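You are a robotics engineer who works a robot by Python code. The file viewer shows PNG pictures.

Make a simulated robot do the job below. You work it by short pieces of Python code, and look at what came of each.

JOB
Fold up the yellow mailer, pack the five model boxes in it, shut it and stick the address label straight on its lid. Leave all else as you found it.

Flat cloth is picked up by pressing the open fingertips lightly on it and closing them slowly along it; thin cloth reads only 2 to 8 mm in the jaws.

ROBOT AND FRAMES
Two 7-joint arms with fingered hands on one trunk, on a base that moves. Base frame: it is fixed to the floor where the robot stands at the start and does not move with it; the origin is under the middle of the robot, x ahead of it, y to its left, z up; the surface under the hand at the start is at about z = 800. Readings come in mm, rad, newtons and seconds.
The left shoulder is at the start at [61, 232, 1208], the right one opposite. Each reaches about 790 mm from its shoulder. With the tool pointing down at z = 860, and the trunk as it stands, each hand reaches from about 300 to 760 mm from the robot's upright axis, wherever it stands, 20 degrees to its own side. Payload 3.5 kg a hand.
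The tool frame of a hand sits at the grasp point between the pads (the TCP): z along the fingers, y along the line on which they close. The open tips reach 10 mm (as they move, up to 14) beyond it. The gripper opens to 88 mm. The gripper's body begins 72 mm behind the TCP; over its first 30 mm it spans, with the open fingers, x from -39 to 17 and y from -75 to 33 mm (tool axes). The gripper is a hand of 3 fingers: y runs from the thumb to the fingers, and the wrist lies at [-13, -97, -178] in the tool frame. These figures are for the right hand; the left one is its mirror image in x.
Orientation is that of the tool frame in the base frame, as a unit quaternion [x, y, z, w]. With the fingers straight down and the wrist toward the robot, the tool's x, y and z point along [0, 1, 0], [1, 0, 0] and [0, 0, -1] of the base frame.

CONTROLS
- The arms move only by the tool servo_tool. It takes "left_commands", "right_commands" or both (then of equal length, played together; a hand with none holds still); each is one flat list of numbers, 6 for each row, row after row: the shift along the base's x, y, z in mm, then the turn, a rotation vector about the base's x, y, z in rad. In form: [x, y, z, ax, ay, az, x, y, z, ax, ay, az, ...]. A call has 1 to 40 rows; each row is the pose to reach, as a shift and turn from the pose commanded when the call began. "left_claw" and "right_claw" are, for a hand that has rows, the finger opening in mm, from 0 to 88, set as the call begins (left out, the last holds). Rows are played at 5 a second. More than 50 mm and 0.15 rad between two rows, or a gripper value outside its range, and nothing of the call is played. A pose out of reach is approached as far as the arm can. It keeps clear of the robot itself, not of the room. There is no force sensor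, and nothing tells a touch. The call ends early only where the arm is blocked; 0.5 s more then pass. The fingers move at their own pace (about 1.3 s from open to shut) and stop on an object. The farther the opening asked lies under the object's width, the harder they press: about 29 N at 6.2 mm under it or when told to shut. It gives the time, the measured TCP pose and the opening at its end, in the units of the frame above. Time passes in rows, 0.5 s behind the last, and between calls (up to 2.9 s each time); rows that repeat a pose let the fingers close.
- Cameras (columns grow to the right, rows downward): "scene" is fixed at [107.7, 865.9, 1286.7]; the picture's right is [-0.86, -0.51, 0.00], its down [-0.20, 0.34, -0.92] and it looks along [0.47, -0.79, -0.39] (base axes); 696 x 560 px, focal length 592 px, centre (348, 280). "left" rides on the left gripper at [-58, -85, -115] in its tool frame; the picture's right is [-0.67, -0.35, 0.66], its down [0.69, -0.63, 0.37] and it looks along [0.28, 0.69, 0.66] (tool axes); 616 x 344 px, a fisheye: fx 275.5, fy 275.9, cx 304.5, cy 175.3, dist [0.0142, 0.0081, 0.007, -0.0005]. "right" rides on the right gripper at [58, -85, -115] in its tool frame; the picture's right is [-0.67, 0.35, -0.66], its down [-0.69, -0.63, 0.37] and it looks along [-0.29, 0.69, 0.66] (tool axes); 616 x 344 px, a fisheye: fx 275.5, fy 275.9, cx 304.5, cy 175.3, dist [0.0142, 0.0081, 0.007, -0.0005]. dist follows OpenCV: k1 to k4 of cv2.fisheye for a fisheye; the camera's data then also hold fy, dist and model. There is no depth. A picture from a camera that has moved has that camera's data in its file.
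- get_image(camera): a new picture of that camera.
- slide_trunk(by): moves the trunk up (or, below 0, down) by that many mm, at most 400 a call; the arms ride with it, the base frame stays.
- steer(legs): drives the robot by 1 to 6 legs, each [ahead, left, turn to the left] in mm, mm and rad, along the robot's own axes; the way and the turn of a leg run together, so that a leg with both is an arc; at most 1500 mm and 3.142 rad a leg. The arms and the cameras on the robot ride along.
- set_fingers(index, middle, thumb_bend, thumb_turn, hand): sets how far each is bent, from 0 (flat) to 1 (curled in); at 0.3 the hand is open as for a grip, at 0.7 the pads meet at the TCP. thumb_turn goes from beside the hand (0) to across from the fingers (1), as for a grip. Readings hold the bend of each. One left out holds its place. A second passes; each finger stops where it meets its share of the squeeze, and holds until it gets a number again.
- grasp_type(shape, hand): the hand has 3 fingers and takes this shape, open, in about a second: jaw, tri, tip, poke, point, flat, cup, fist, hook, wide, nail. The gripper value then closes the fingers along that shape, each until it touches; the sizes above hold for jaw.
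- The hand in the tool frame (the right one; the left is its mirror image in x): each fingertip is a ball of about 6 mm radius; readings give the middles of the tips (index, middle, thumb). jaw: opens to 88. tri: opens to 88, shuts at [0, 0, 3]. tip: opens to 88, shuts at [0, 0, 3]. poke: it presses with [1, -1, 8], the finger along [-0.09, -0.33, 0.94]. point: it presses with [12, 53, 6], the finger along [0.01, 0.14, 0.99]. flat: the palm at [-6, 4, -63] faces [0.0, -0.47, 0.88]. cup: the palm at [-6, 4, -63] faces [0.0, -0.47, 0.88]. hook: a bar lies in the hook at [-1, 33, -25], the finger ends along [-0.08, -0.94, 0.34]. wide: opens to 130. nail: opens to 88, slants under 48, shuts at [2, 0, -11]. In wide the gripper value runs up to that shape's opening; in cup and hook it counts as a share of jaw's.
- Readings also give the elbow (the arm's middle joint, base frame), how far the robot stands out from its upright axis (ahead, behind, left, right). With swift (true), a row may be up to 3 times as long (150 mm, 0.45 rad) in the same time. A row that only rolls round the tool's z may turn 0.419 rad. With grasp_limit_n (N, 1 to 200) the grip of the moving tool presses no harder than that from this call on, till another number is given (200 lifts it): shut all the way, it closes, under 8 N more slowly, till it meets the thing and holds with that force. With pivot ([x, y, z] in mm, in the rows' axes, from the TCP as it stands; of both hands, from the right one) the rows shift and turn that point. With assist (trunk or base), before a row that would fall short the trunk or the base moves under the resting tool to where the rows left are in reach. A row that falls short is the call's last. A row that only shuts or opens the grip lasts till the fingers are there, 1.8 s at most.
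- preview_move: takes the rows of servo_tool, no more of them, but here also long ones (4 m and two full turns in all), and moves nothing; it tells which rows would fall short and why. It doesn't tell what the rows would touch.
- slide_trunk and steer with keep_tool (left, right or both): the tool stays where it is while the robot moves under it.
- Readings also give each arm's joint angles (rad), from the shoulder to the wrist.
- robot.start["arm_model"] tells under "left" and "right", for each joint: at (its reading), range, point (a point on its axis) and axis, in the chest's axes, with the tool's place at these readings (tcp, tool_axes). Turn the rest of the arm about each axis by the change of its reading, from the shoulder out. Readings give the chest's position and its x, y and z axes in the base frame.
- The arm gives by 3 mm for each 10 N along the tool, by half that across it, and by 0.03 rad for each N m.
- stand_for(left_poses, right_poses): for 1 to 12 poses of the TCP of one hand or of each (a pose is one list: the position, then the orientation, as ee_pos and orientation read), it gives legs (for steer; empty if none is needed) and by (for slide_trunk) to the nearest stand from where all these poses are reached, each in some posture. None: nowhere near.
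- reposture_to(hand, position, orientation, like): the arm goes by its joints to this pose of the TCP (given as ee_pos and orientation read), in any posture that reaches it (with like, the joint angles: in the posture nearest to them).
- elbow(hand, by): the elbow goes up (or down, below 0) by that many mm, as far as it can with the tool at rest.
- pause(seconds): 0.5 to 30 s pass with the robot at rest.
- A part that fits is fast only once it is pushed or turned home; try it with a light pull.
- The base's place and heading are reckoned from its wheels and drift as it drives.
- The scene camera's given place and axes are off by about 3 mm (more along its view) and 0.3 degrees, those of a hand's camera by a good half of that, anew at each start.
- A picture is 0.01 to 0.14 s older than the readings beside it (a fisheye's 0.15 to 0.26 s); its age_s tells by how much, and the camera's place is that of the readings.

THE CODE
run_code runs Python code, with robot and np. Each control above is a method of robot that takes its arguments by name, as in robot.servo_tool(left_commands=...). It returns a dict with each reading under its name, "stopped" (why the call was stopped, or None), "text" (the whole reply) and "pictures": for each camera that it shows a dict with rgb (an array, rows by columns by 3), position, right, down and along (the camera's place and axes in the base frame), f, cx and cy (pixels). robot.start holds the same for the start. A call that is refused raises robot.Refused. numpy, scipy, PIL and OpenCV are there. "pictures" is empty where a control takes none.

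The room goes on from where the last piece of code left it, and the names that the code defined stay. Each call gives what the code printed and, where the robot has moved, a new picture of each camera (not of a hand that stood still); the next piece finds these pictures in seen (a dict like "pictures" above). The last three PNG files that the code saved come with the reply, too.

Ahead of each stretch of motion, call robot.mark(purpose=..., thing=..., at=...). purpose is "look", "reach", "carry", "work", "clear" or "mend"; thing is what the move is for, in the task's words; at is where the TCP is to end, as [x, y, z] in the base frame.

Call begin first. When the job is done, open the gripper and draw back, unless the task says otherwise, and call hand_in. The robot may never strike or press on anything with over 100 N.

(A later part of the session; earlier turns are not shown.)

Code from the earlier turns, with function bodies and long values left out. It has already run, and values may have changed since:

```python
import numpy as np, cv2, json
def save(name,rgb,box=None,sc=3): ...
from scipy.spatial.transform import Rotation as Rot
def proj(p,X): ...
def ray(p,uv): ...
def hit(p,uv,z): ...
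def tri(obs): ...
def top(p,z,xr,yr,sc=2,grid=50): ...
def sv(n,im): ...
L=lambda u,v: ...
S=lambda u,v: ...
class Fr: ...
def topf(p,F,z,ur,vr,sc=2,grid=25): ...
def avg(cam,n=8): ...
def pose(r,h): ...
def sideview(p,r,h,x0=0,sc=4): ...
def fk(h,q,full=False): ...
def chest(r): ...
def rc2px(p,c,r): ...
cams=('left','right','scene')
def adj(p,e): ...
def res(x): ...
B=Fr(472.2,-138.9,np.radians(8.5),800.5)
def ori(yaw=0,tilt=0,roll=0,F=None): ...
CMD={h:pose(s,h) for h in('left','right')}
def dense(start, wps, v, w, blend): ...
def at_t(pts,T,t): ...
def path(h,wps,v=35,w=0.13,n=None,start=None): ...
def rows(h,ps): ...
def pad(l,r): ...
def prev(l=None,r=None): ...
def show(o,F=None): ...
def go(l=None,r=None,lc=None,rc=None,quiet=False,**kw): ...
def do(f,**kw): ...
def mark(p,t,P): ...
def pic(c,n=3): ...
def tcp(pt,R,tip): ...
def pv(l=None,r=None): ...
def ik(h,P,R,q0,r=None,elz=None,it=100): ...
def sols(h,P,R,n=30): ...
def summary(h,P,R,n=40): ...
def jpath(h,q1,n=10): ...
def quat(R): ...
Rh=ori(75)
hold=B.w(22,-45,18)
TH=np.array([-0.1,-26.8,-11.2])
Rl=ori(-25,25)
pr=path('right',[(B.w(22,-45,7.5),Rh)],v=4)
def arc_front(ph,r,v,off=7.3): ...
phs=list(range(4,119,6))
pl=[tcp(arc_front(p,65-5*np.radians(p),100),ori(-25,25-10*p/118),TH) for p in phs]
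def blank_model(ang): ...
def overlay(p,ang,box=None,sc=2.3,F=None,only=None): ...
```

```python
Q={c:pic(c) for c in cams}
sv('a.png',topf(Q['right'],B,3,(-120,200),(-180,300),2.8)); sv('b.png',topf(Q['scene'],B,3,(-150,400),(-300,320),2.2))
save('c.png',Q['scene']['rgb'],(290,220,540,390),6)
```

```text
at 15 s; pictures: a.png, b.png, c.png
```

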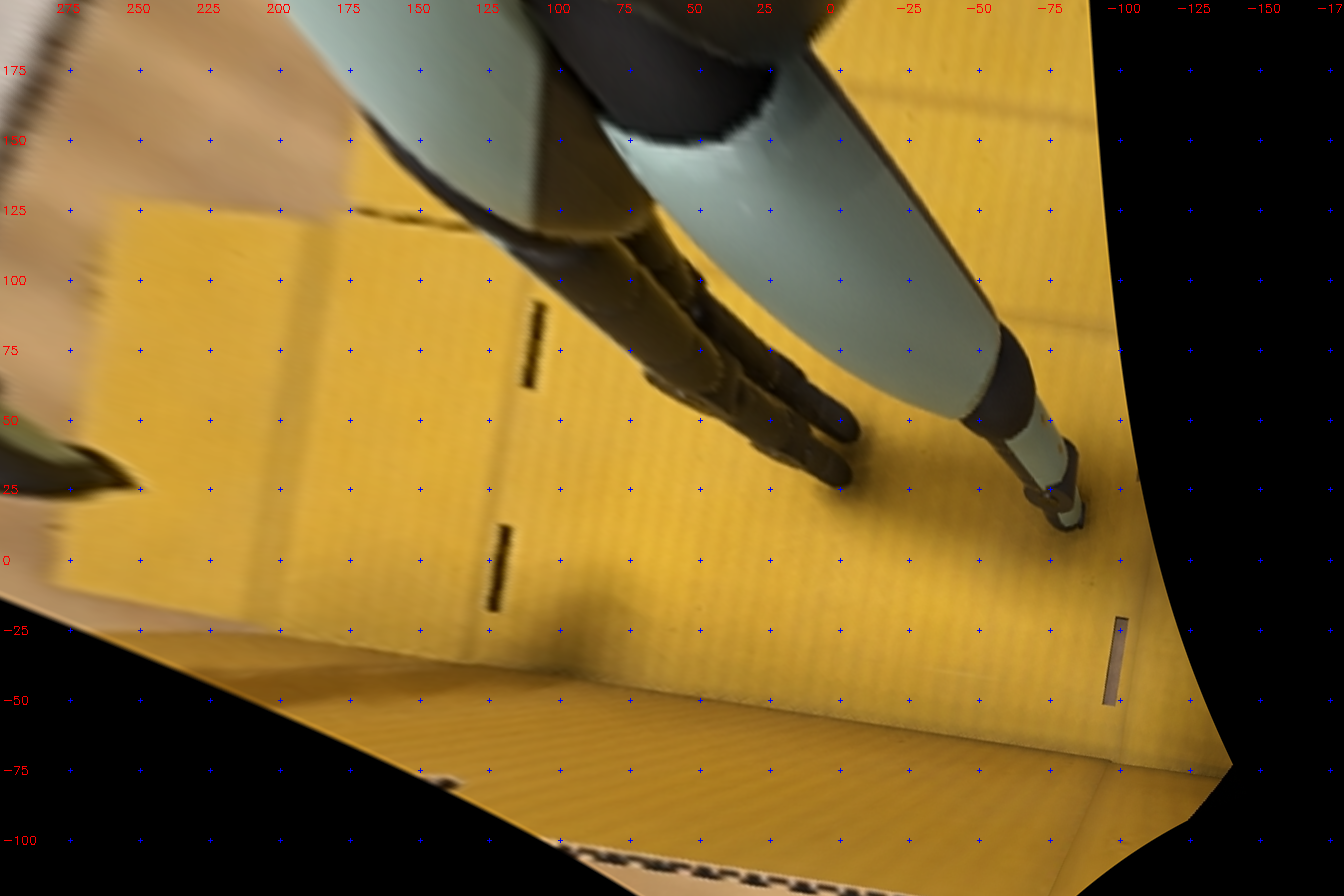

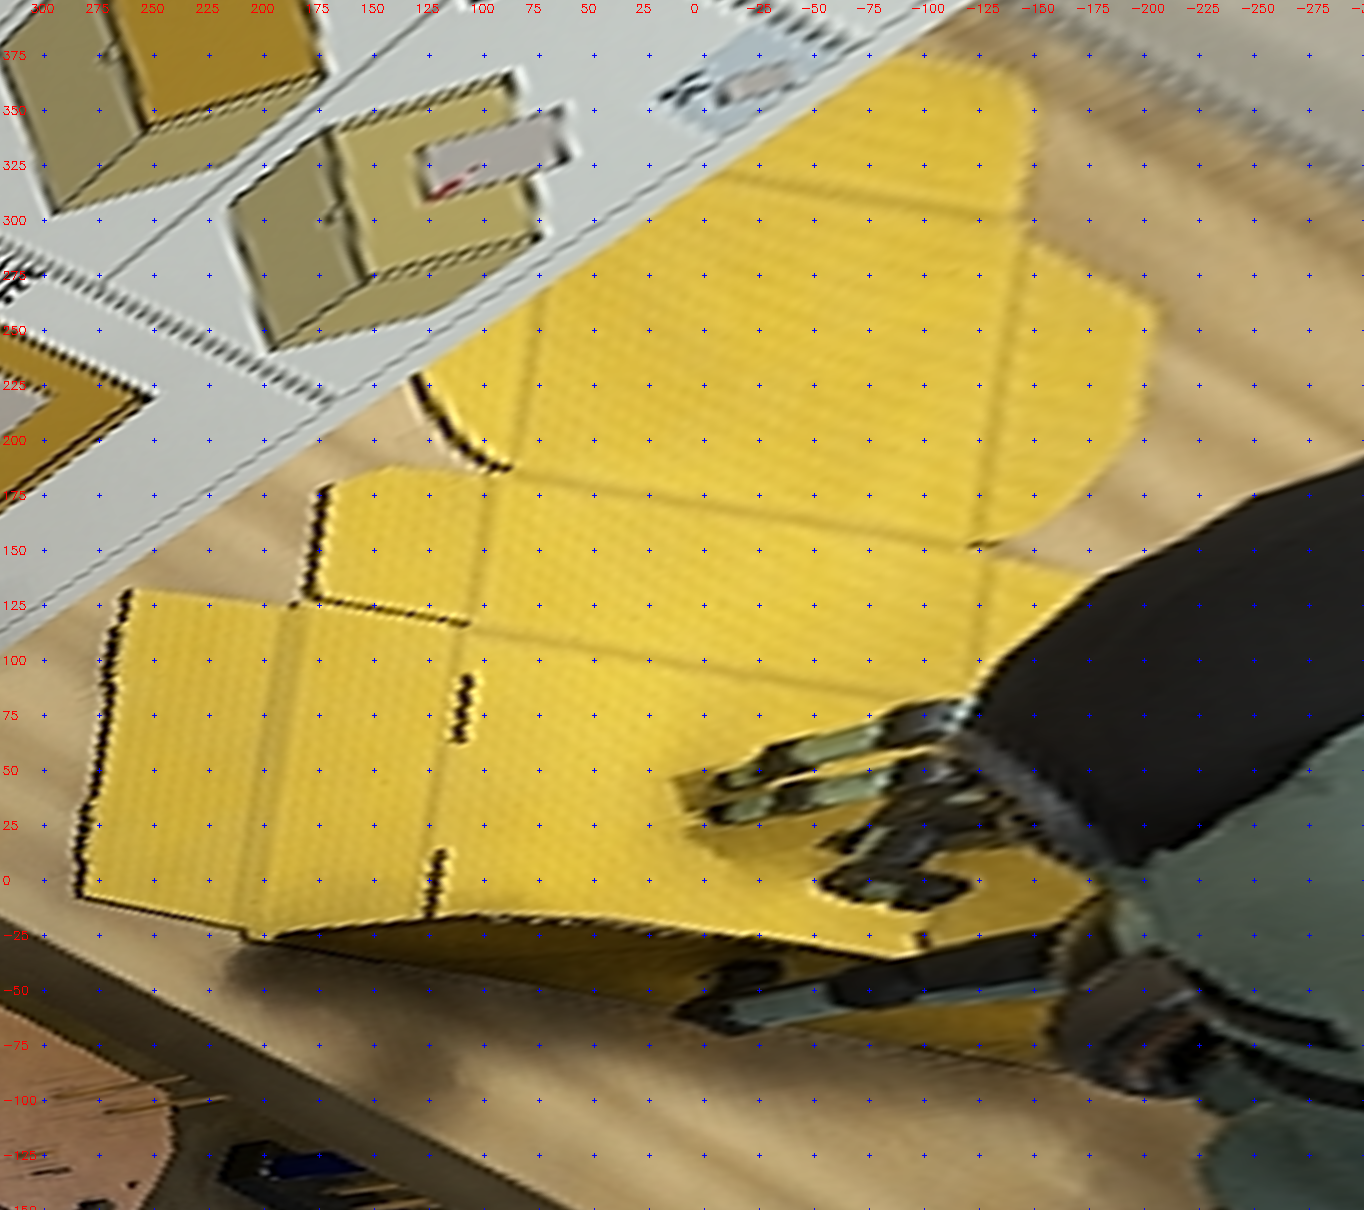

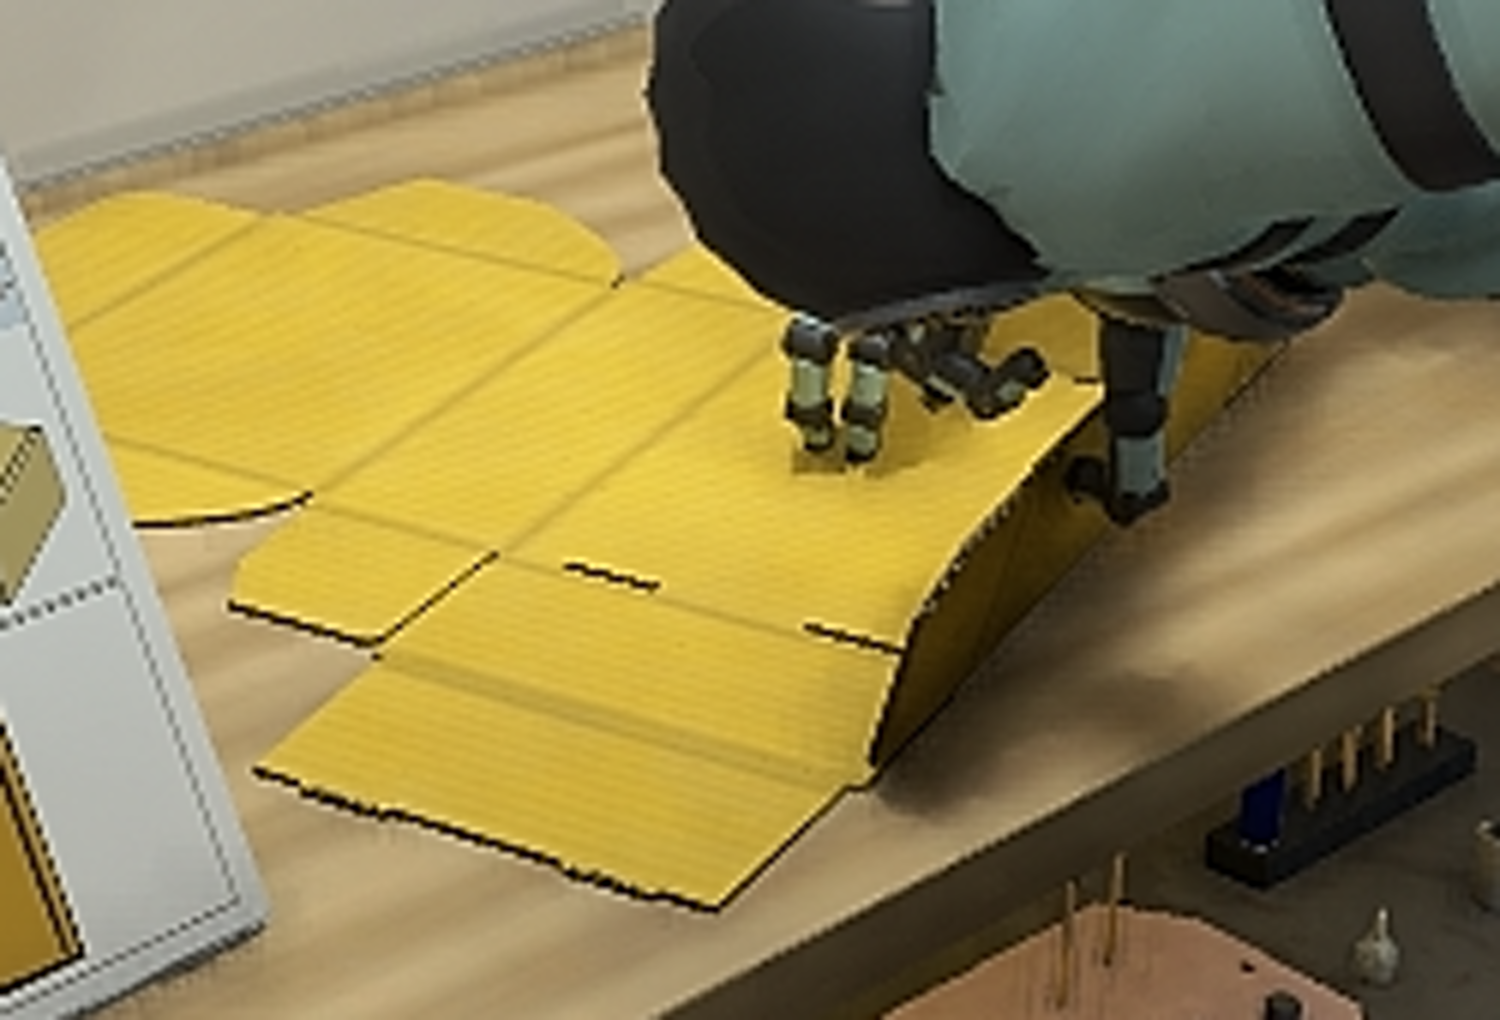

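```python
B0=B
o_=B0.w(20.8,5.8,0); B=Fr(o_[0],o_[1],B0.a-np.radians(8.65),800.5); print(B.o,np.degrees(B.a))
Pn,Rn=CMD['left']; th=B.l(Pn+Rn@TH); print(th)
Rl=ori(-10,15)
pl=path('left',[tcp(arc_front(65,57,th[1]),Rn,TH)+(10,),tcp(arc_front(48,58,th[1]-15),Rl,TH)+(12,)])
print(pv(pl))
mark('mend','front wall of the mailer',pl[-1][0])
o=go(pl)
Q={c:pic(c) for c in cams}
sv('a.png',overlay(Q['right'],{'f':60})); sv('b.png',overlay(Q['left'],{'f':60})); sv('c.png',overlay(Q['scene'],{'f':60},(290,220,540,390),6))
```

```text
[ 491.91423537 -130.08927224  800.5       ] -0.15000000000000022
[-91.34378633  81.38780931  53.7266338 ]
every row is in reach
t 16.7 stopped None
left tcp(box) [-91.9  62.4  36.7] err [0.5 1.  0.4] [ 0.1 -0.1 -0.1] w 41.9 nail [0.59, 0.93, 0.39, 1.0]
   tips tool [[-1.0, 26.2, -11.0], [7.9, -3.7, -39.2], [-2.8, -27.1, -12.1]] box [[-70.0, 57.5, 54.1], [-104.1, 72.6, 73.6], [-121.2, 64.8, 41.3]]
   q [1.171, 0.304, -1.578, 1.881, 0.724, -1.92, 2.382] elbow [324.0, 244.4, 1045.7]
right tcp(box) [ 10.9 -48.8  12.4] err [2.1 1.3 4.9] [ 0.2 -0.4  0.1] w 67.0 jaw [0.39, 0.39, 0.39, 0.99]
   tips tool [[5.4, 39.4, 3.0], [-10.5, 41.3, 2.0], [-0.8, -40.2, 1.4]] box [[9.9, -9.0, 9.5], [25.9, -8.9, 10.6], [7.3, -88.8, 10.8]]
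   q [0.862, 0.855, -0.925, 1.396, 2.016, -1.171, -0.726] elbow [258.5, -418.2, 1052.2]
chest [2.0, -1.0, 1184.3] [-1.4, 4.1, 0.002]
at 17 s; pictures: scene, left, a.png, b.png, c.png
```

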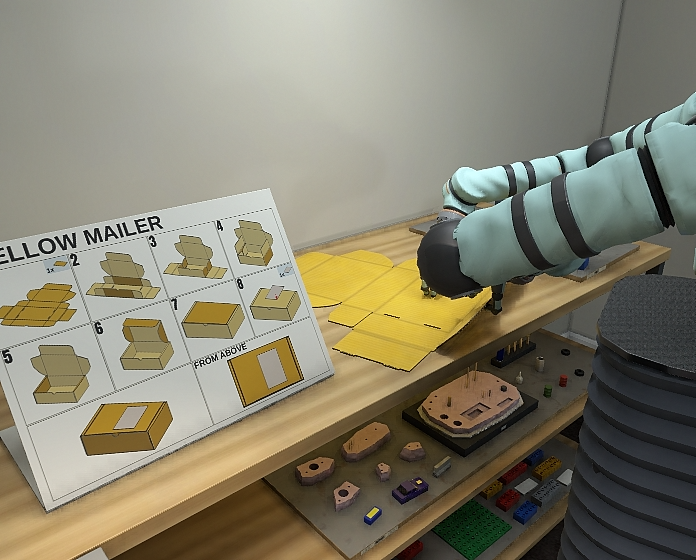

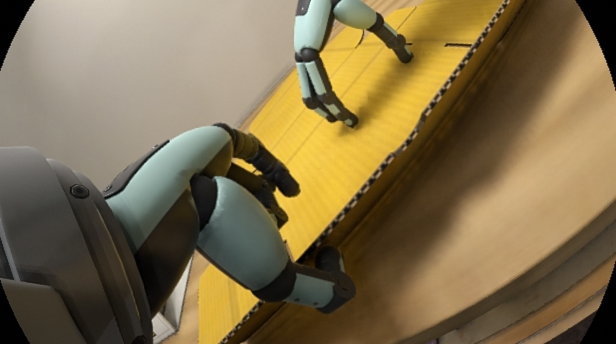

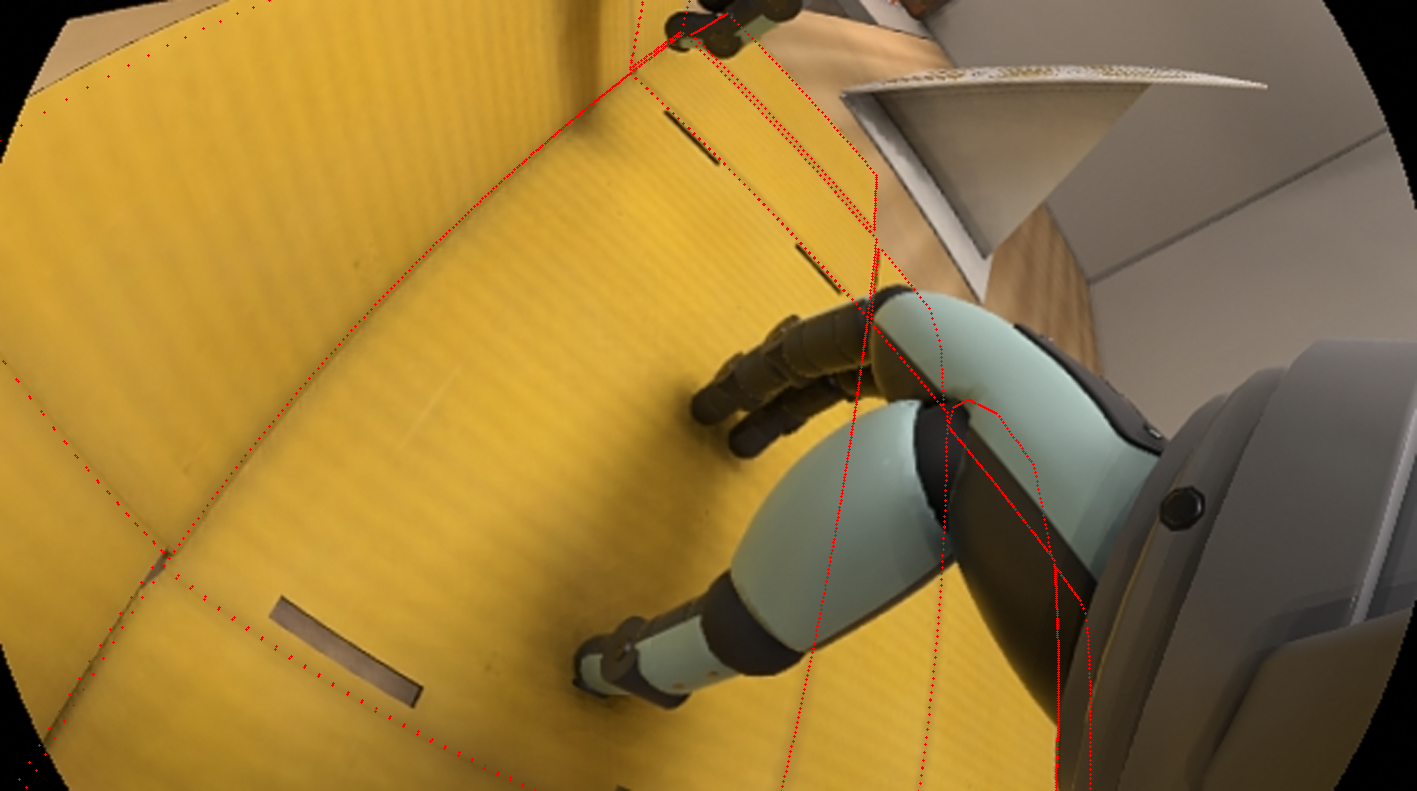

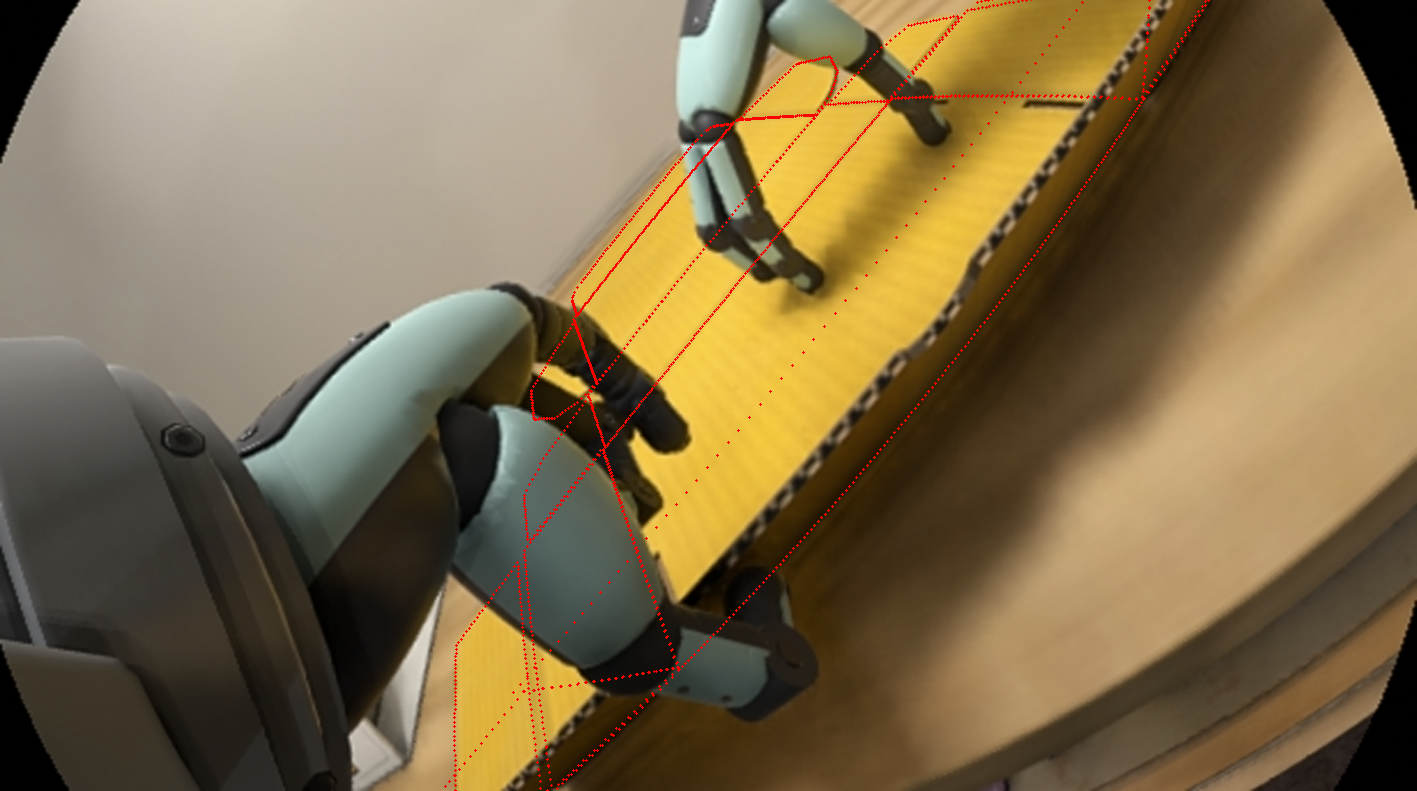

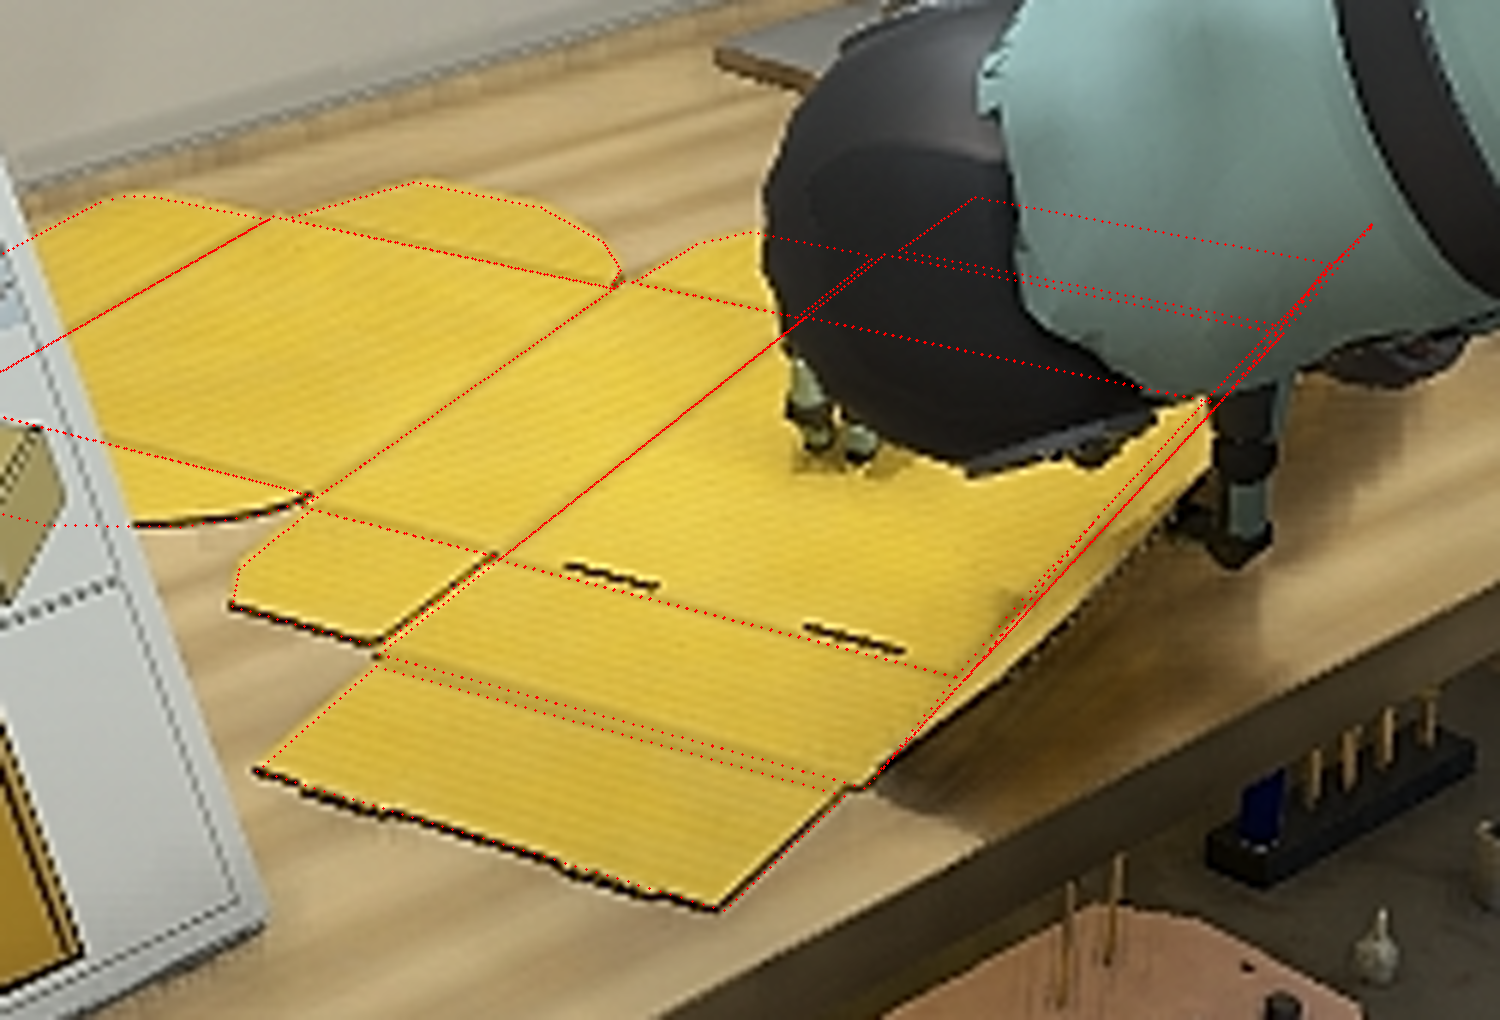

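```python
Rl=ori(0,15)
pl=path('left',[tcp(arc_front(42,62,50),Rl,TH)+(14,),tcp(arc_front(44,62,35),Rl,TH)+(14,)])
pl+=[tcp(arc_front(p,63-8*np.radians(p-44),35),Rl,TH) for p in np.linspace(51,135,13)]
pr=path('right',[(CMD['right'][0]+[0,0,-2.5],CMD['right'][1])],v=1.3)
print(pv(pl,pr))
```

```text
every row is in reach
at 17 s; pictures: scene
```

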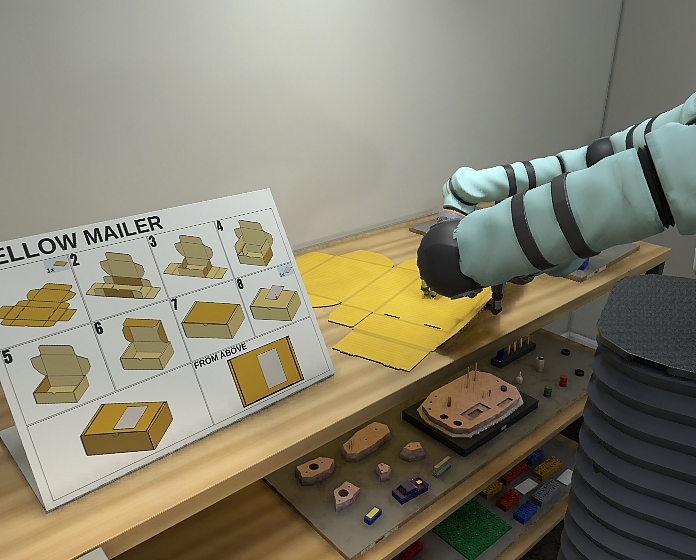

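```python
mark('work','front wall of the mailer',pl[-1][0])
o=go(pl,pr)
Q={c:pic(c) for c in cams}
sv('a.png',overlay(Q['right'],{'f':135})); sv('b.png',overlay(Q['left'],{'f':135})); sv('c.png',overlay(Q['scene'],{'f':135},(290,220,540,390),6))
```

```text
t 20.5 stopped None
left tcp(box) [-16.3  34.7  42.2] err [ 1.  -0.4  3.4] [ 0.   0.2 -0.1] w 42.3 nail [0.59, 0.93, 0.39, 1.0]
   tips tool [[-1.0, 26.2, -11.0], [7.9, -3.7, -39.2], [-4.1, -26.7, -11.6]] box [[6.2, 33.7, 59.5], [-29.9, 42.6, 79.2], [-45.1, 30.7, 46.6]]
   q [1.229, 0.166, -1.47, 1.518, 0.773, -1.824, 2.314] elbow [326.8, 198.0, 1051.8]
right tcp(box) [ 10.8 -48.7  12.3] err [2.  1.4 7.3] [ 0.1 -0.3 -0. ] w 67.1 jaw [0.39, 0.39, 0.39, 0.99]
   tips tool [[5.4, 39.4, 3.0], [-10.5, 41.3, 2.0], [-0.6, -41.0, 2.3]] box [[9.8, -8.9, 9.4], [25.9, -8.8, 10.5], [6.9, -89.5, 9.9]]
   q [0.864, 0.852, -0.925, 1.393, 2.014, -1.171, -0.728] elbow [259.2, -417.7, 1049.5]
chest [1.9, -0.5, 1184.6] [-1.4, 4.1, 0.002]
at 21 s; pictures: scene, left, a.png, b.png, c.png
```

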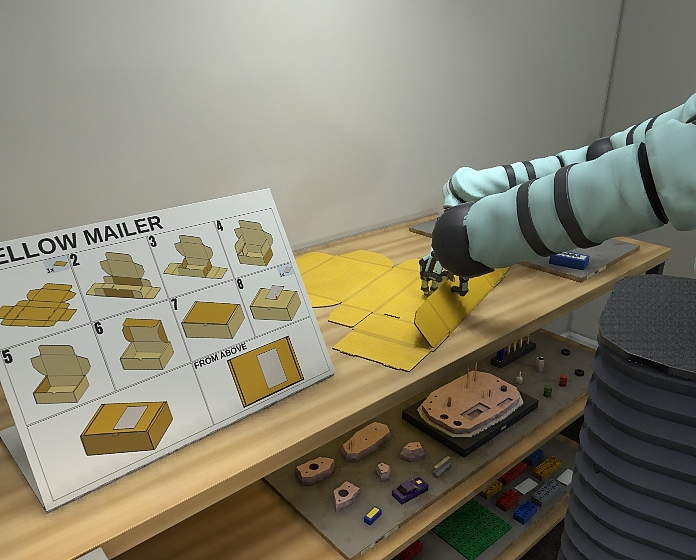

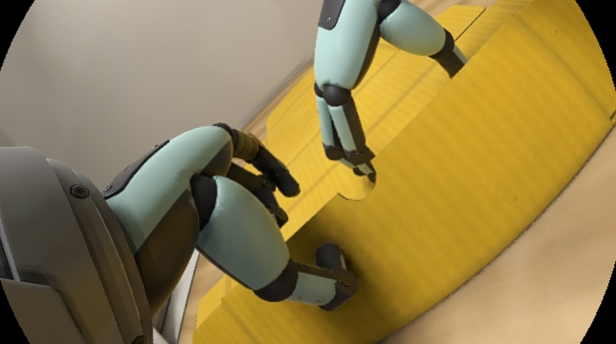

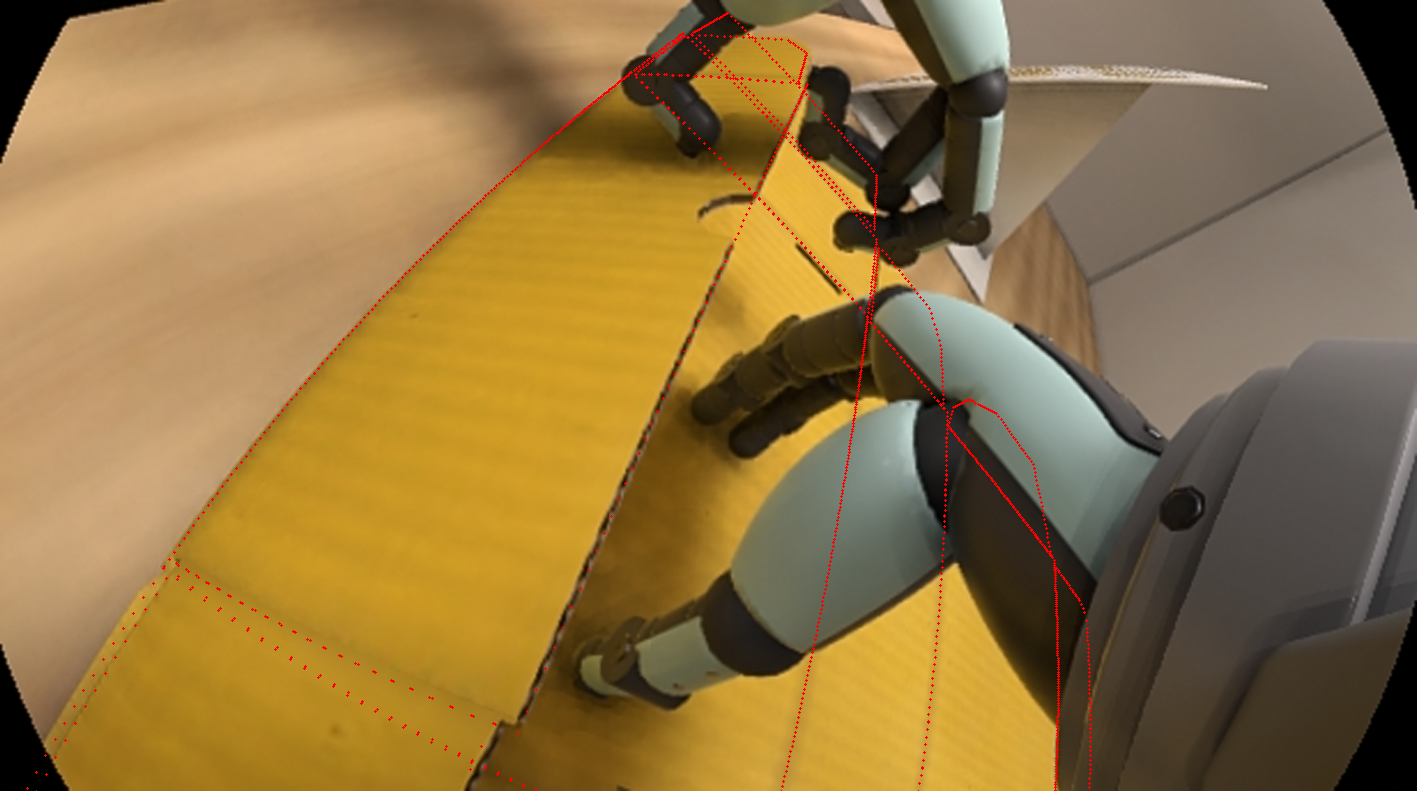

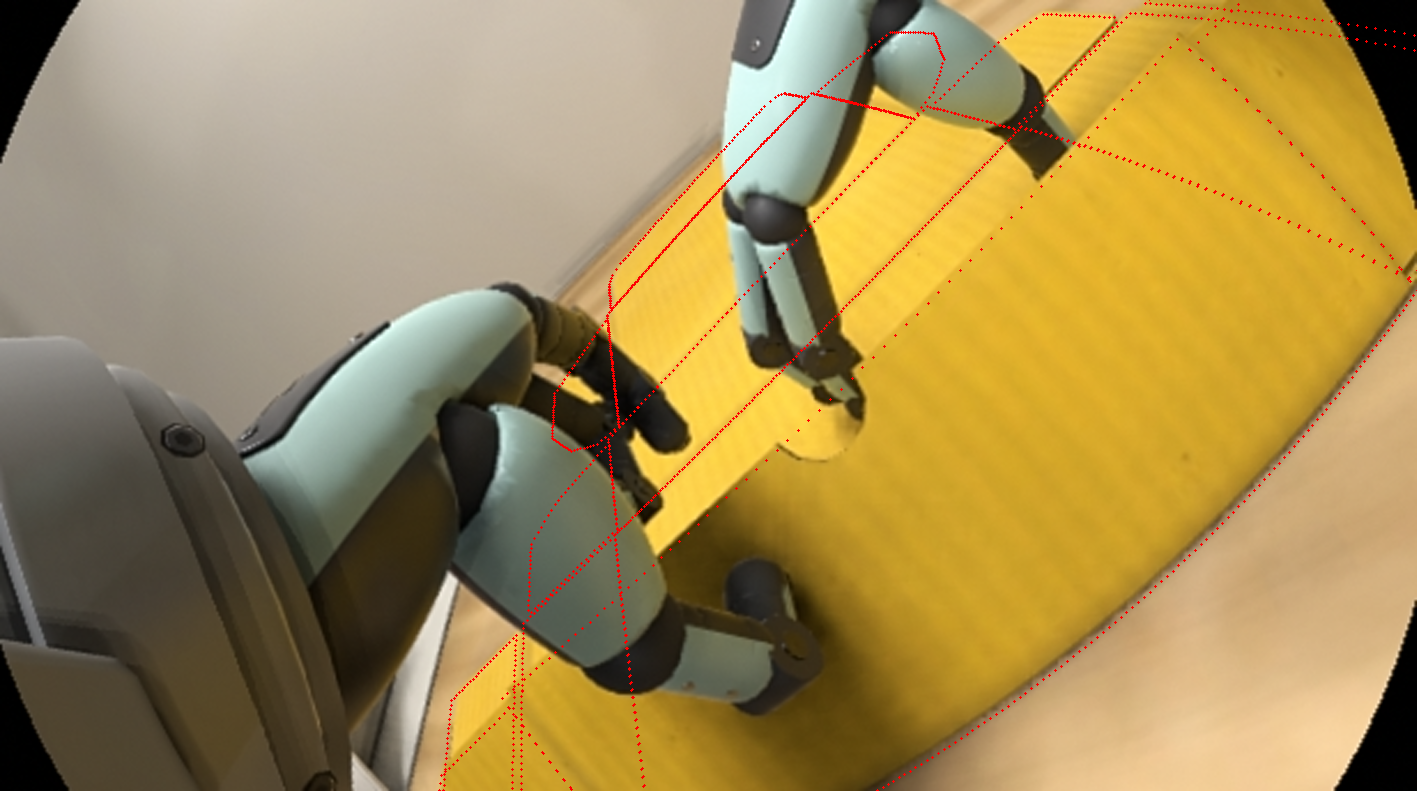

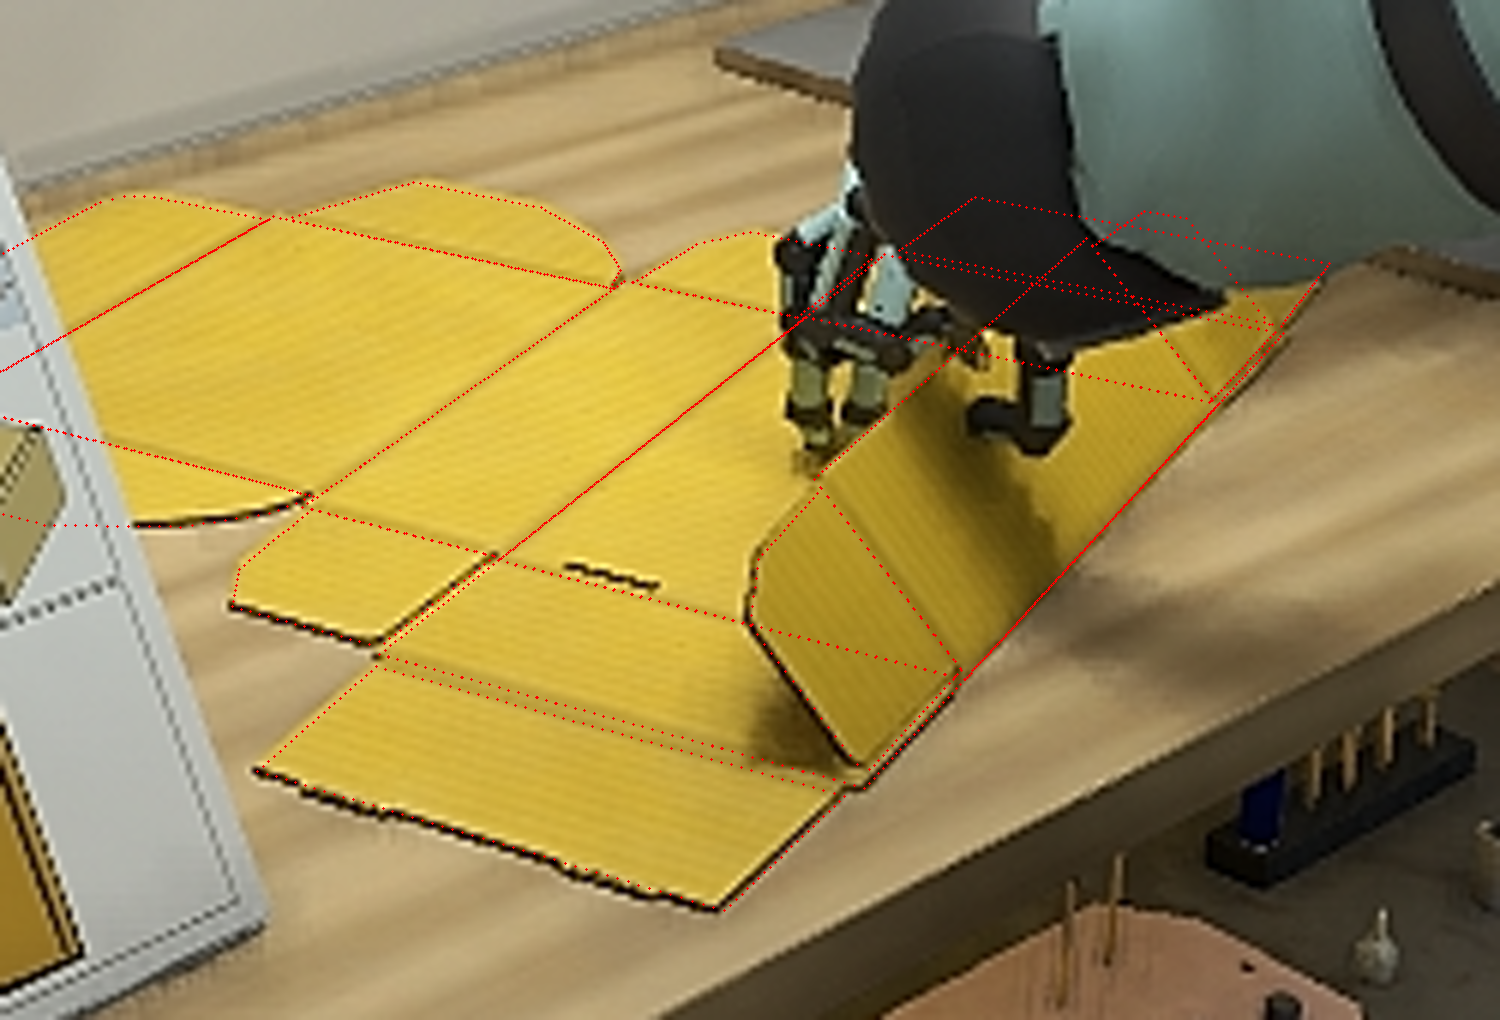

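```python
pl=[tcp(arc_front(p,63-8*np.radians(p-44),35),Rl,TH) for p in np.linspace(125,72,6)]
mark('clear','front wall of the mailer',pl[-1][0])
o=go(pl)
Q={c:pic(c) for c in cams}
sv('a.png',overlay(Q['right'],{'f':90})); sv('b.png',overlay(Q['left'],{'f':90})); sv('c.png',overlay(Q['scene'],{'f':90},(290,220,540,390),6))
```

```text
t 22.6 stopped None
left tcp(box) [-71.8  35.4  52.4] err [1.1 0.3 0.3] [-0.1  0.1 -0. ] w 42.0 nail [0.59, 0.93, 0.38, 1.0]
   tips tool [[-1.0, 26.2, -11.0], [7.9, -3.7, -39.2], [-0.8, -26.3, -11.6]] box [[-49.3, 34.4, 69.8], [-85.4, 43.3, 89.3], [-100.2, 34.6, 56.9]]
   q [1.152, 0.155, -1.452, 1.707, 0.841, -2.103, 2.459] elbow [312.5, 200.2, 1031.8]
right tcp(box) [ 10.9 -48.7  12.3] err [2.1 1.4 7.3] [ 0.1 -0.3 -0. ] w 67.1 jaw [0.39, 0.39, 0.39, 0.99]
   tips tool [[5.4, 39.4, 3.0], [-10.5, 41.3, 2.0], [-0.6, -41.0, 2.3]] box [[9.9, -8.9, 9.4], [26.0, -8.8, 10.5], [7.0, -89.5, 9.9]]
   q [0.864, 0.853, -0.925, 1.395, 2.014, -1.171, -0.726] elbow [259.2, -417.7, 1049.5]
chest [2.1, -0.7, 1185.2] [-1.4, 4.1, 0.002]
at 23 s; pictures: scene, left, a.png, b.png, c.png
```

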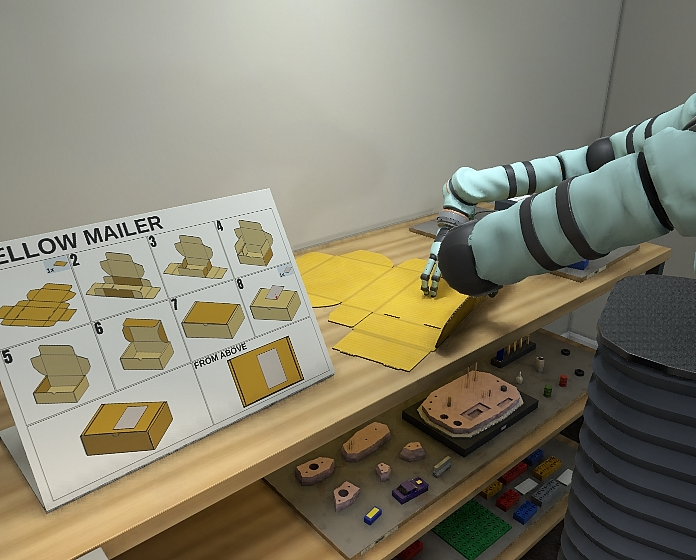

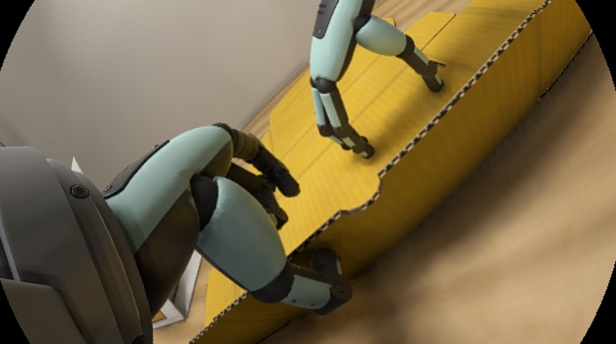

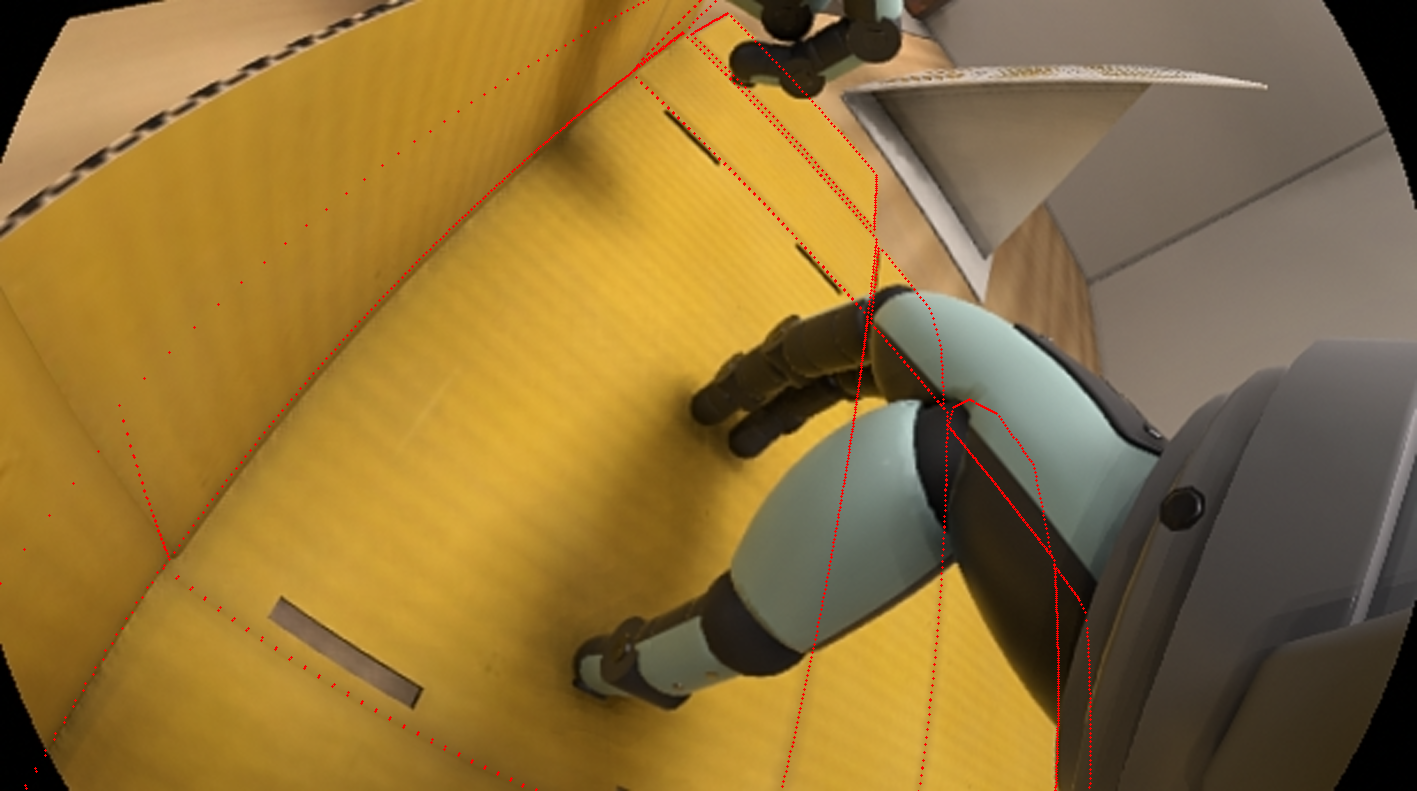

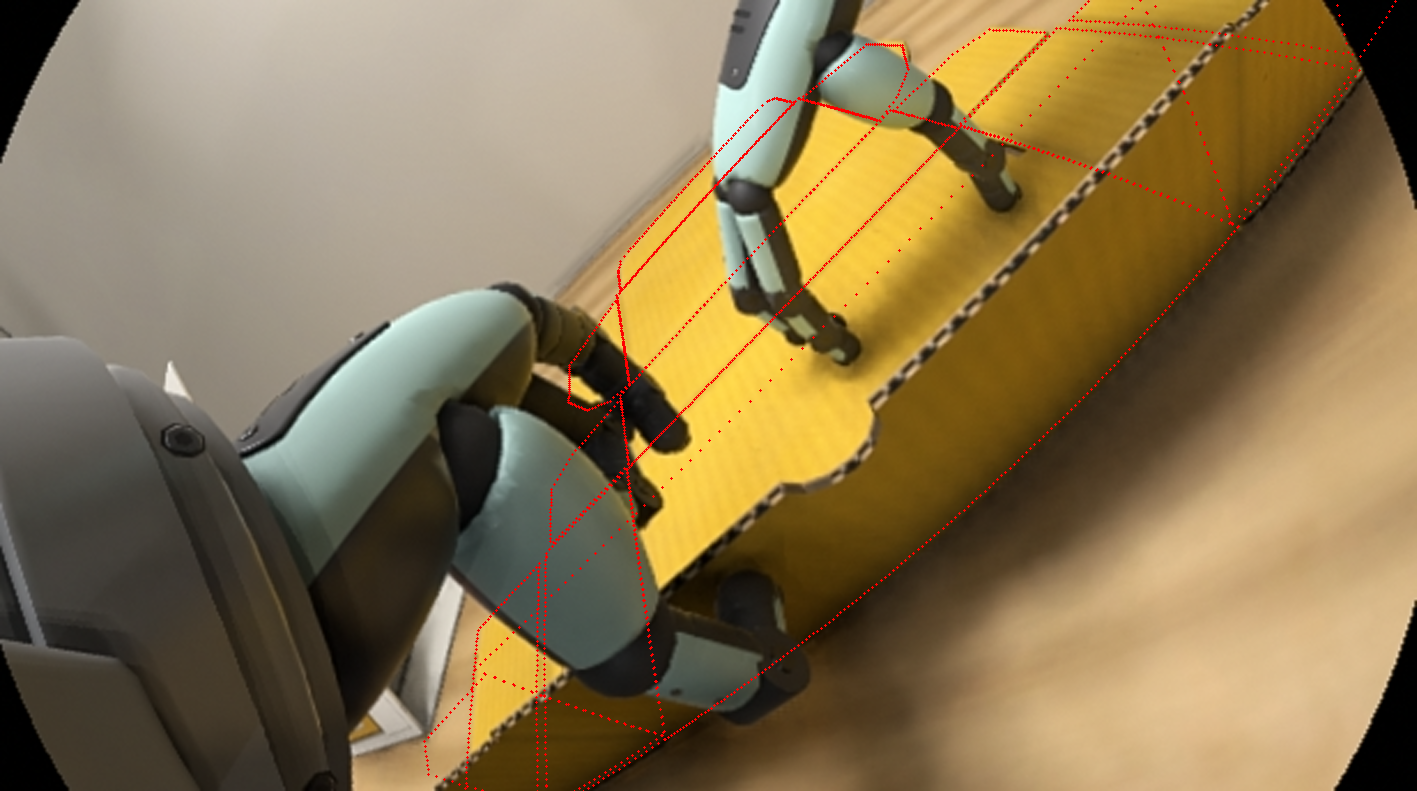

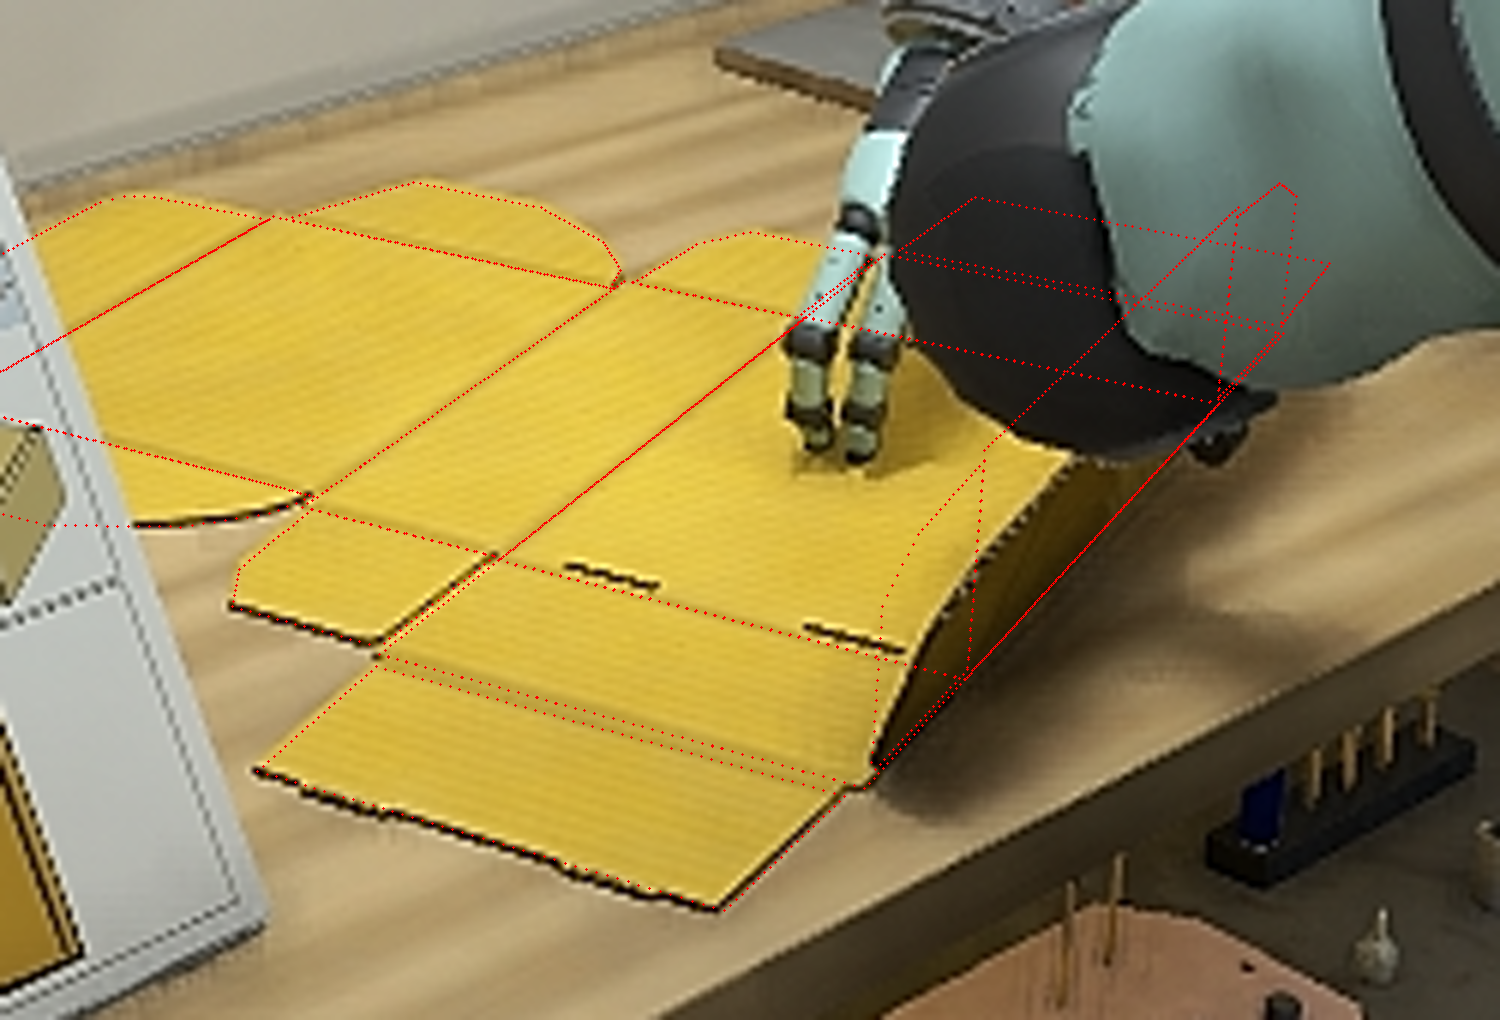

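```python
def z2px(u,v,sc=2.3,o=(0,0)): return np.array([o[0]+(u+.5)/sc-.5,o[1]+(v+.5)/sc-.5])
def fold_ang(p,uv,key,pn,i,j,base=None,rng_=(0,180),F=None):
    F=F or B; best=[]
    for a in np.arange(rng_[0],rng_[1],0.5):
        m=blank_model({**(base or {}),key:a})[pn]; X=F.w(m[i]+np.linspace(0,1,120)[:,None]*(m[j]-m[i]))
        best.append((np.linalg.norm(proj(p,X)-uv,axis=1).min(),a))
    return min(best)
for c,uvs in(('right',[(100,157),(250,66)]),('left',[(1100,173),(700,565)])):
    print(c,[fold_ang(Q[c],z2px(*uv),'f','f',1,2,rng_=(50,100)) for uv in uvs])
th=B.l(pose(o,'left')[0]+pose(o,'left')[1]@np.array(o['left_fingertips'][2])); print(th,np.degrees(np.arctan2(th[2]-2,-77-th[0])),np.hypot(th[2]-2,th[0]+77))
save('a.png',Q['left']['rgb'],(260,200,400,330),8)
```

```text
right [(np.float64(2.746970414616629), np.float64(73.0)), (np.float64(2.019084061781771), np.float64(72.5))]
left [(np.float64(0.7612072551163962), np.float64(71.5)), (np.float64(1.585086306730181), np.float64(71.5))]
[-100.20381714   34.61654365   56.86138689] 67.07389647793431 59.56667609239006
at 23 s; pictures: a.png
```

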